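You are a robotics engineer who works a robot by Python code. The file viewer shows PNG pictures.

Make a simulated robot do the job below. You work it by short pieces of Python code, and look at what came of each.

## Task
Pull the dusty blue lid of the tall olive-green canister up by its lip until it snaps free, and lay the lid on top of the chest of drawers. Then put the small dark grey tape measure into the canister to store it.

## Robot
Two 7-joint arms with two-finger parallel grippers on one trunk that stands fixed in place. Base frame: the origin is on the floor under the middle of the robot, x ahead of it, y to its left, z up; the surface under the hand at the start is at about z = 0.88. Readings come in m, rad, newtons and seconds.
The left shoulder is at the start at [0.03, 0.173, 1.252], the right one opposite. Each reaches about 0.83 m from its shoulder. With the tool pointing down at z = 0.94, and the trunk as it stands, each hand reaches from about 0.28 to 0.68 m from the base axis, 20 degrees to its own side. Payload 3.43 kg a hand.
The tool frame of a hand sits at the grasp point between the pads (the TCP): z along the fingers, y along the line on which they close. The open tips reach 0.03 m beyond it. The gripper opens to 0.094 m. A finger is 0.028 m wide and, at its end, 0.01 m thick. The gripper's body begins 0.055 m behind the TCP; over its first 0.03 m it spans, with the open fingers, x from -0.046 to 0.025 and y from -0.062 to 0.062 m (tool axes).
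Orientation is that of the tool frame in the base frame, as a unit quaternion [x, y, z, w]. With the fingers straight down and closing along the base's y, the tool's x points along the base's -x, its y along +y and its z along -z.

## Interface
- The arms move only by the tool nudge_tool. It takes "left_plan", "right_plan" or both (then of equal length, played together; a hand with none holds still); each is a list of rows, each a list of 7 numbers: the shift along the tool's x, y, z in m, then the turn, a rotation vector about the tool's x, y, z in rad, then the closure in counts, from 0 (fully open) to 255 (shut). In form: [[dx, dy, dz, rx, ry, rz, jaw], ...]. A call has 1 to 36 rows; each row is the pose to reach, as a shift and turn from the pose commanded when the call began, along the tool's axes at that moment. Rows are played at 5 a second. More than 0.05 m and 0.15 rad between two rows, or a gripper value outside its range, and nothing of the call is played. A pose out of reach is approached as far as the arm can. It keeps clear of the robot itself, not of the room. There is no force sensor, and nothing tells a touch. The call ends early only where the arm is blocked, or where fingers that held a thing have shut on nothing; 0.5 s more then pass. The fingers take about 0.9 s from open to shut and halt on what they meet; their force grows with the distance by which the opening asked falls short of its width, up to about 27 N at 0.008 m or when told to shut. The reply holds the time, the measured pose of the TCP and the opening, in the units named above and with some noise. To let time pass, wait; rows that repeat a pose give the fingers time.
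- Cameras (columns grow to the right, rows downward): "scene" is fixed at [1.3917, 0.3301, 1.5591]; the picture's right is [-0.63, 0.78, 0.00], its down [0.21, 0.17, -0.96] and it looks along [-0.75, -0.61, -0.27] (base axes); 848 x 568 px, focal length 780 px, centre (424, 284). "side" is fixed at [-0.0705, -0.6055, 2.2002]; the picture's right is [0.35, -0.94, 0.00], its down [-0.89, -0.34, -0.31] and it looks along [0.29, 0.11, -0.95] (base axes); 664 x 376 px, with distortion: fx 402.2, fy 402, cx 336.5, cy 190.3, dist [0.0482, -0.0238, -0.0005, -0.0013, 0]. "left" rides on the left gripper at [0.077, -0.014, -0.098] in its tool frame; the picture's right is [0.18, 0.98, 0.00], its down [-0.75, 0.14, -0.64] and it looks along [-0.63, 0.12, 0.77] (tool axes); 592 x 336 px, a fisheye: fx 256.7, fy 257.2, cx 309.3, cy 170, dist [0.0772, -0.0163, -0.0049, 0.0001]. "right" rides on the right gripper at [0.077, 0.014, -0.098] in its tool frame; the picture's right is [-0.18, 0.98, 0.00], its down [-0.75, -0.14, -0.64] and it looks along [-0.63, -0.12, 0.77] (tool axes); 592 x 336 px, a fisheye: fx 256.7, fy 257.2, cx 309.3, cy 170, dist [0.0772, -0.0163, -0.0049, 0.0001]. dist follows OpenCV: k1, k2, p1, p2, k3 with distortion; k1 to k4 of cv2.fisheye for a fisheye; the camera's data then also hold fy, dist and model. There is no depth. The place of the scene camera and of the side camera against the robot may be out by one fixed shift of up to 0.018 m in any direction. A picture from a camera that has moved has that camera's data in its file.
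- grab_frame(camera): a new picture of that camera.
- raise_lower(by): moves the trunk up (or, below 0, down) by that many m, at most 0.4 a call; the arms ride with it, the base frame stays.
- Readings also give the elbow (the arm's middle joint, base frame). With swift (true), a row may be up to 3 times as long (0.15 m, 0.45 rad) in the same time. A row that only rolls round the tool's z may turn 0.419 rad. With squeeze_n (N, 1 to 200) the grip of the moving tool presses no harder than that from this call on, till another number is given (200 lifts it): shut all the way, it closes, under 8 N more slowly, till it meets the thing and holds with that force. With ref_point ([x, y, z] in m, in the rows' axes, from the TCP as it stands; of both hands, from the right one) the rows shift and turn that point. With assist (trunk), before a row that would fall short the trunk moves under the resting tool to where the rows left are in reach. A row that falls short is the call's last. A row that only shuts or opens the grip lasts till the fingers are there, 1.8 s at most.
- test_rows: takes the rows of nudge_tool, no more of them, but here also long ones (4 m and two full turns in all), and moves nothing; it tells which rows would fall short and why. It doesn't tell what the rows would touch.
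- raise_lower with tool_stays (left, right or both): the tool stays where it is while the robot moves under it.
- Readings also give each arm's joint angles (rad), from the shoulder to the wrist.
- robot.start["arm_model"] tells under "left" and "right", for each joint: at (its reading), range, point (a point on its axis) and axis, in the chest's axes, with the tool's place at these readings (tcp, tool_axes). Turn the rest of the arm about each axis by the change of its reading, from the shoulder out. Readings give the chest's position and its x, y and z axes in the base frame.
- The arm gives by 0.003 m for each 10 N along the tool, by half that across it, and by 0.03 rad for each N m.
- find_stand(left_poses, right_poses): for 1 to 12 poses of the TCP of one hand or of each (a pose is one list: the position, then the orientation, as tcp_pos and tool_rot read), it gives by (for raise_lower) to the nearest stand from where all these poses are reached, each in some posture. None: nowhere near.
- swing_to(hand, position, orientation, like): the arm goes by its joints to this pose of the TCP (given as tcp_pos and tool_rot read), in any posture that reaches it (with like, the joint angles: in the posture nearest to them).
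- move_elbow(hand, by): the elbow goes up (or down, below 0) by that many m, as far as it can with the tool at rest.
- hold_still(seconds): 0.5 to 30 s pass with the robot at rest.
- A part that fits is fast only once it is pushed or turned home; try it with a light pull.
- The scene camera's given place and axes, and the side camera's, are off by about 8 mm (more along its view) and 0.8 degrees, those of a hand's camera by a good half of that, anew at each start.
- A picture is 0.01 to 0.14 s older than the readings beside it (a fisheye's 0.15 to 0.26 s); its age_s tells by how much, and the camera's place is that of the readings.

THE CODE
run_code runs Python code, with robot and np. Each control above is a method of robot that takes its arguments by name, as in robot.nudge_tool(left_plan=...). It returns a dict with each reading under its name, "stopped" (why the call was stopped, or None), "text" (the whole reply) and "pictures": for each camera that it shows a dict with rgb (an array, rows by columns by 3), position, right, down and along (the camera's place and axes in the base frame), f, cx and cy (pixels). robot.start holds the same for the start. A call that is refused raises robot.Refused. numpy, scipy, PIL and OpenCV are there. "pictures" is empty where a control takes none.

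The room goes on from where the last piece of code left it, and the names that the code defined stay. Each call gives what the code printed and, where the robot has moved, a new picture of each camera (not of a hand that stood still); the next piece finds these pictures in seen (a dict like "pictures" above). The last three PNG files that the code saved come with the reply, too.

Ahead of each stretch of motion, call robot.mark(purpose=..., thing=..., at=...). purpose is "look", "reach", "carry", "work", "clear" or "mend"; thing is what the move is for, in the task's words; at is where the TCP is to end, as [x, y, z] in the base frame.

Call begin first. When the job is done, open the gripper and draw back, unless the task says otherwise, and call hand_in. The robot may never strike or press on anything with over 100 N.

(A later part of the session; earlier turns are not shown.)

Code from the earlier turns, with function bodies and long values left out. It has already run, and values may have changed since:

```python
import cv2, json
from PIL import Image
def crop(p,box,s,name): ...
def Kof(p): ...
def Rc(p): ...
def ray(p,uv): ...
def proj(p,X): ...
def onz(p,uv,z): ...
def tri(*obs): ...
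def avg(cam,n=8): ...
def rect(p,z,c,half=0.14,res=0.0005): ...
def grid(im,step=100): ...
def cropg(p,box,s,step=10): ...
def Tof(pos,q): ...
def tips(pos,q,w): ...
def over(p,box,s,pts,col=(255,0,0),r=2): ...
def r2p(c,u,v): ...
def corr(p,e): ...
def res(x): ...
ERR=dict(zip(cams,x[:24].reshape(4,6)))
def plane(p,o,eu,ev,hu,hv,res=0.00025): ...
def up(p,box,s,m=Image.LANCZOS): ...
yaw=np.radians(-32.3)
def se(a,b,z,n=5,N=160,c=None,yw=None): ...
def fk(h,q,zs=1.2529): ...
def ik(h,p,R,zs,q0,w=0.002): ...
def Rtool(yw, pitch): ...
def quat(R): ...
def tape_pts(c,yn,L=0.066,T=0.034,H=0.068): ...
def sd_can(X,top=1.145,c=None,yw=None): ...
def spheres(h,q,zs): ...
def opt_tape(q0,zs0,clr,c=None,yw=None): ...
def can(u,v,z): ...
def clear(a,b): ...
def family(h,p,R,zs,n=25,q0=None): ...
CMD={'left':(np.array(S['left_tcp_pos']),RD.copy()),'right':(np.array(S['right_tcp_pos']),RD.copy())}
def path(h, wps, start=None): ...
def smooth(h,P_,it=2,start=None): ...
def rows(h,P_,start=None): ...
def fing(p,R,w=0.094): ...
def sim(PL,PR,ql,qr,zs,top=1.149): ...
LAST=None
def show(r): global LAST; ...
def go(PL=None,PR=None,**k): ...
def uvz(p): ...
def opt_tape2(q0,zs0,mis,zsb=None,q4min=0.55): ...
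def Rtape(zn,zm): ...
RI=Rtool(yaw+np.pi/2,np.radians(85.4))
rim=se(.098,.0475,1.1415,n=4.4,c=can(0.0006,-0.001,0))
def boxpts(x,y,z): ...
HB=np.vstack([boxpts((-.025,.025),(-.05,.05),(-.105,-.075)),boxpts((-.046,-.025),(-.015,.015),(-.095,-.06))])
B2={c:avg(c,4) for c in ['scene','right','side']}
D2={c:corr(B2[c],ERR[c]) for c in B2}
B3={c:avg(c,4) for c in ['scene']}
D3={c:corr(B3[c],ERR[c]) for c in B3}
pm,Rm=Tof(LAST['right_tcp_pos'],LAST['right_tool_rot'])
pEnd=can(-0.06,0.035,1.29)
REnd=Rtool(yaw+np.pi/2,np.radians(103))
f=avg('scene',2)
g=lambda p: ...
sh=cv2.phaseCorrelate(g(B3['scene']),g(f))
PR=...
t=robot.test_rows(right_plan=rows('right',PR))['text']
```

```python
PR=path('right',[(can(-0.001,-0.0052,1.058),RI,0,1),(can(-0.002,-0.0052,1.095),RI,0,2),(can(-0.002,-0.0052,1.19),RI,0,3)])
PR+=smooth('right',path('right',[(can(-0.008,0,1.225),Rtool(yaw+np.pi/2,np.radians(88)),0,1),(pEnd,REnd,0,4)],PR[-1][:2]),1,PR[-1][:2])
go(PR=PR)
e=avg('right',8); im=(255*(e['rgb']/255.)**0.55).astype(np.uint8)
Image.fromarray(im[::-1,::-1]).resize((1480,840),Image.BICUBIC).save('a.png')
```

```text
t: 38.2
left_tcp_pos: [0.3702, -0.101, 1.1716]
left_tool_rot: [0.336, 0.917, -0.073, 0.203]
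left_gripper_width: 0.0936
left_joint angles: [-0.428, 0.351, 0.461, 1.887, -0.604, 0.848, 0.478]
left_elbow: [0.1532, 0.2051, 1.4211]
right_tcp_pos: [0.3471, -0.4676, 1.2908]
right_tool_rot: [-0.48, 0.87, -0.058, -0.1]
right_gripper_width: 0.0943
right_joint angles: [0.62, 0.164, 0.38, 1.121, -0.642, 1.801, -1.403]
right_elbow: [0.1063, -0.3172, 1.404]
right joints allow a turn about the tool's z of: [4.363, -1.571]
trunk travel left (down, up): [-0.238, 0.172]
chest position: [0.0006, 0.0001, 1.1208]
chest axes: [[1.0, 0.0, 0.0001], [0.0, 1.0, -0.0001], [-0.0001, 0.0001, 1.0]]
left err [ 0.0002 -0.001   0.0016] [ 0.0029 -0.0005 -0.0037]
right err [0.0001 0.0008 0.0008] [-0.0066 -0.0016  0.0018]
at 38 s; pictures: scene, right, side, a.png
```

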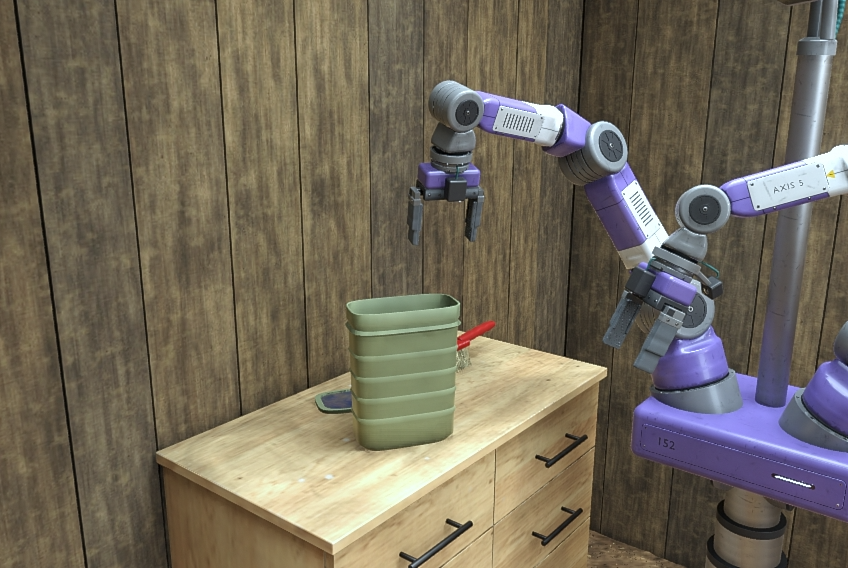

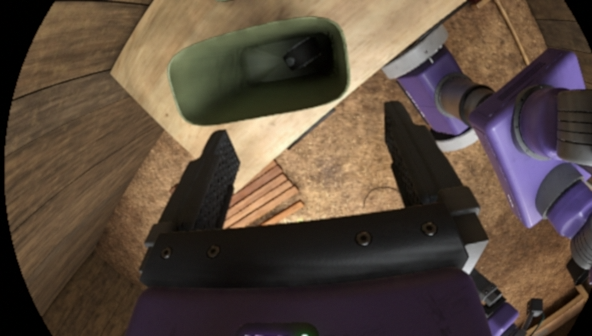

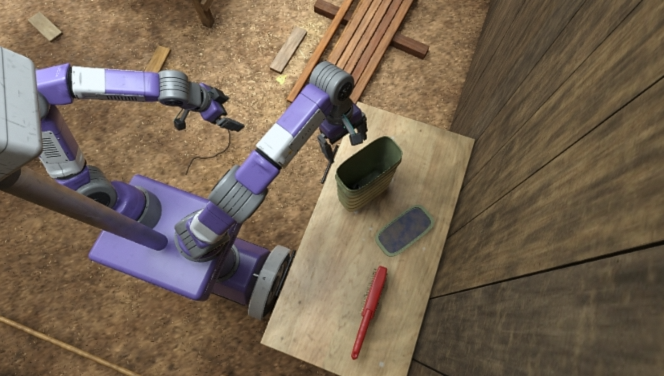

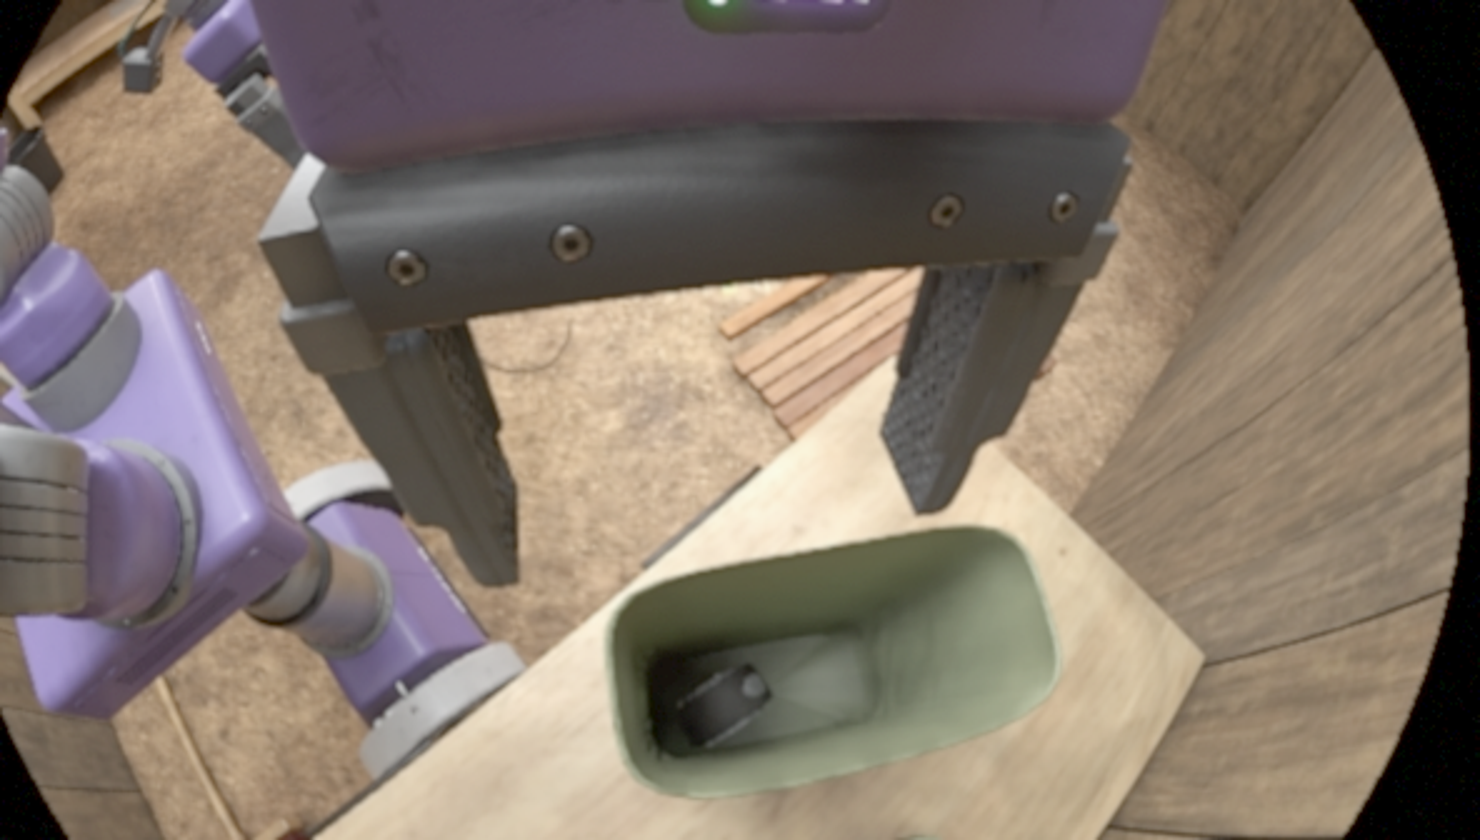

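Request:
hand_in()

```text
Handed in.
```

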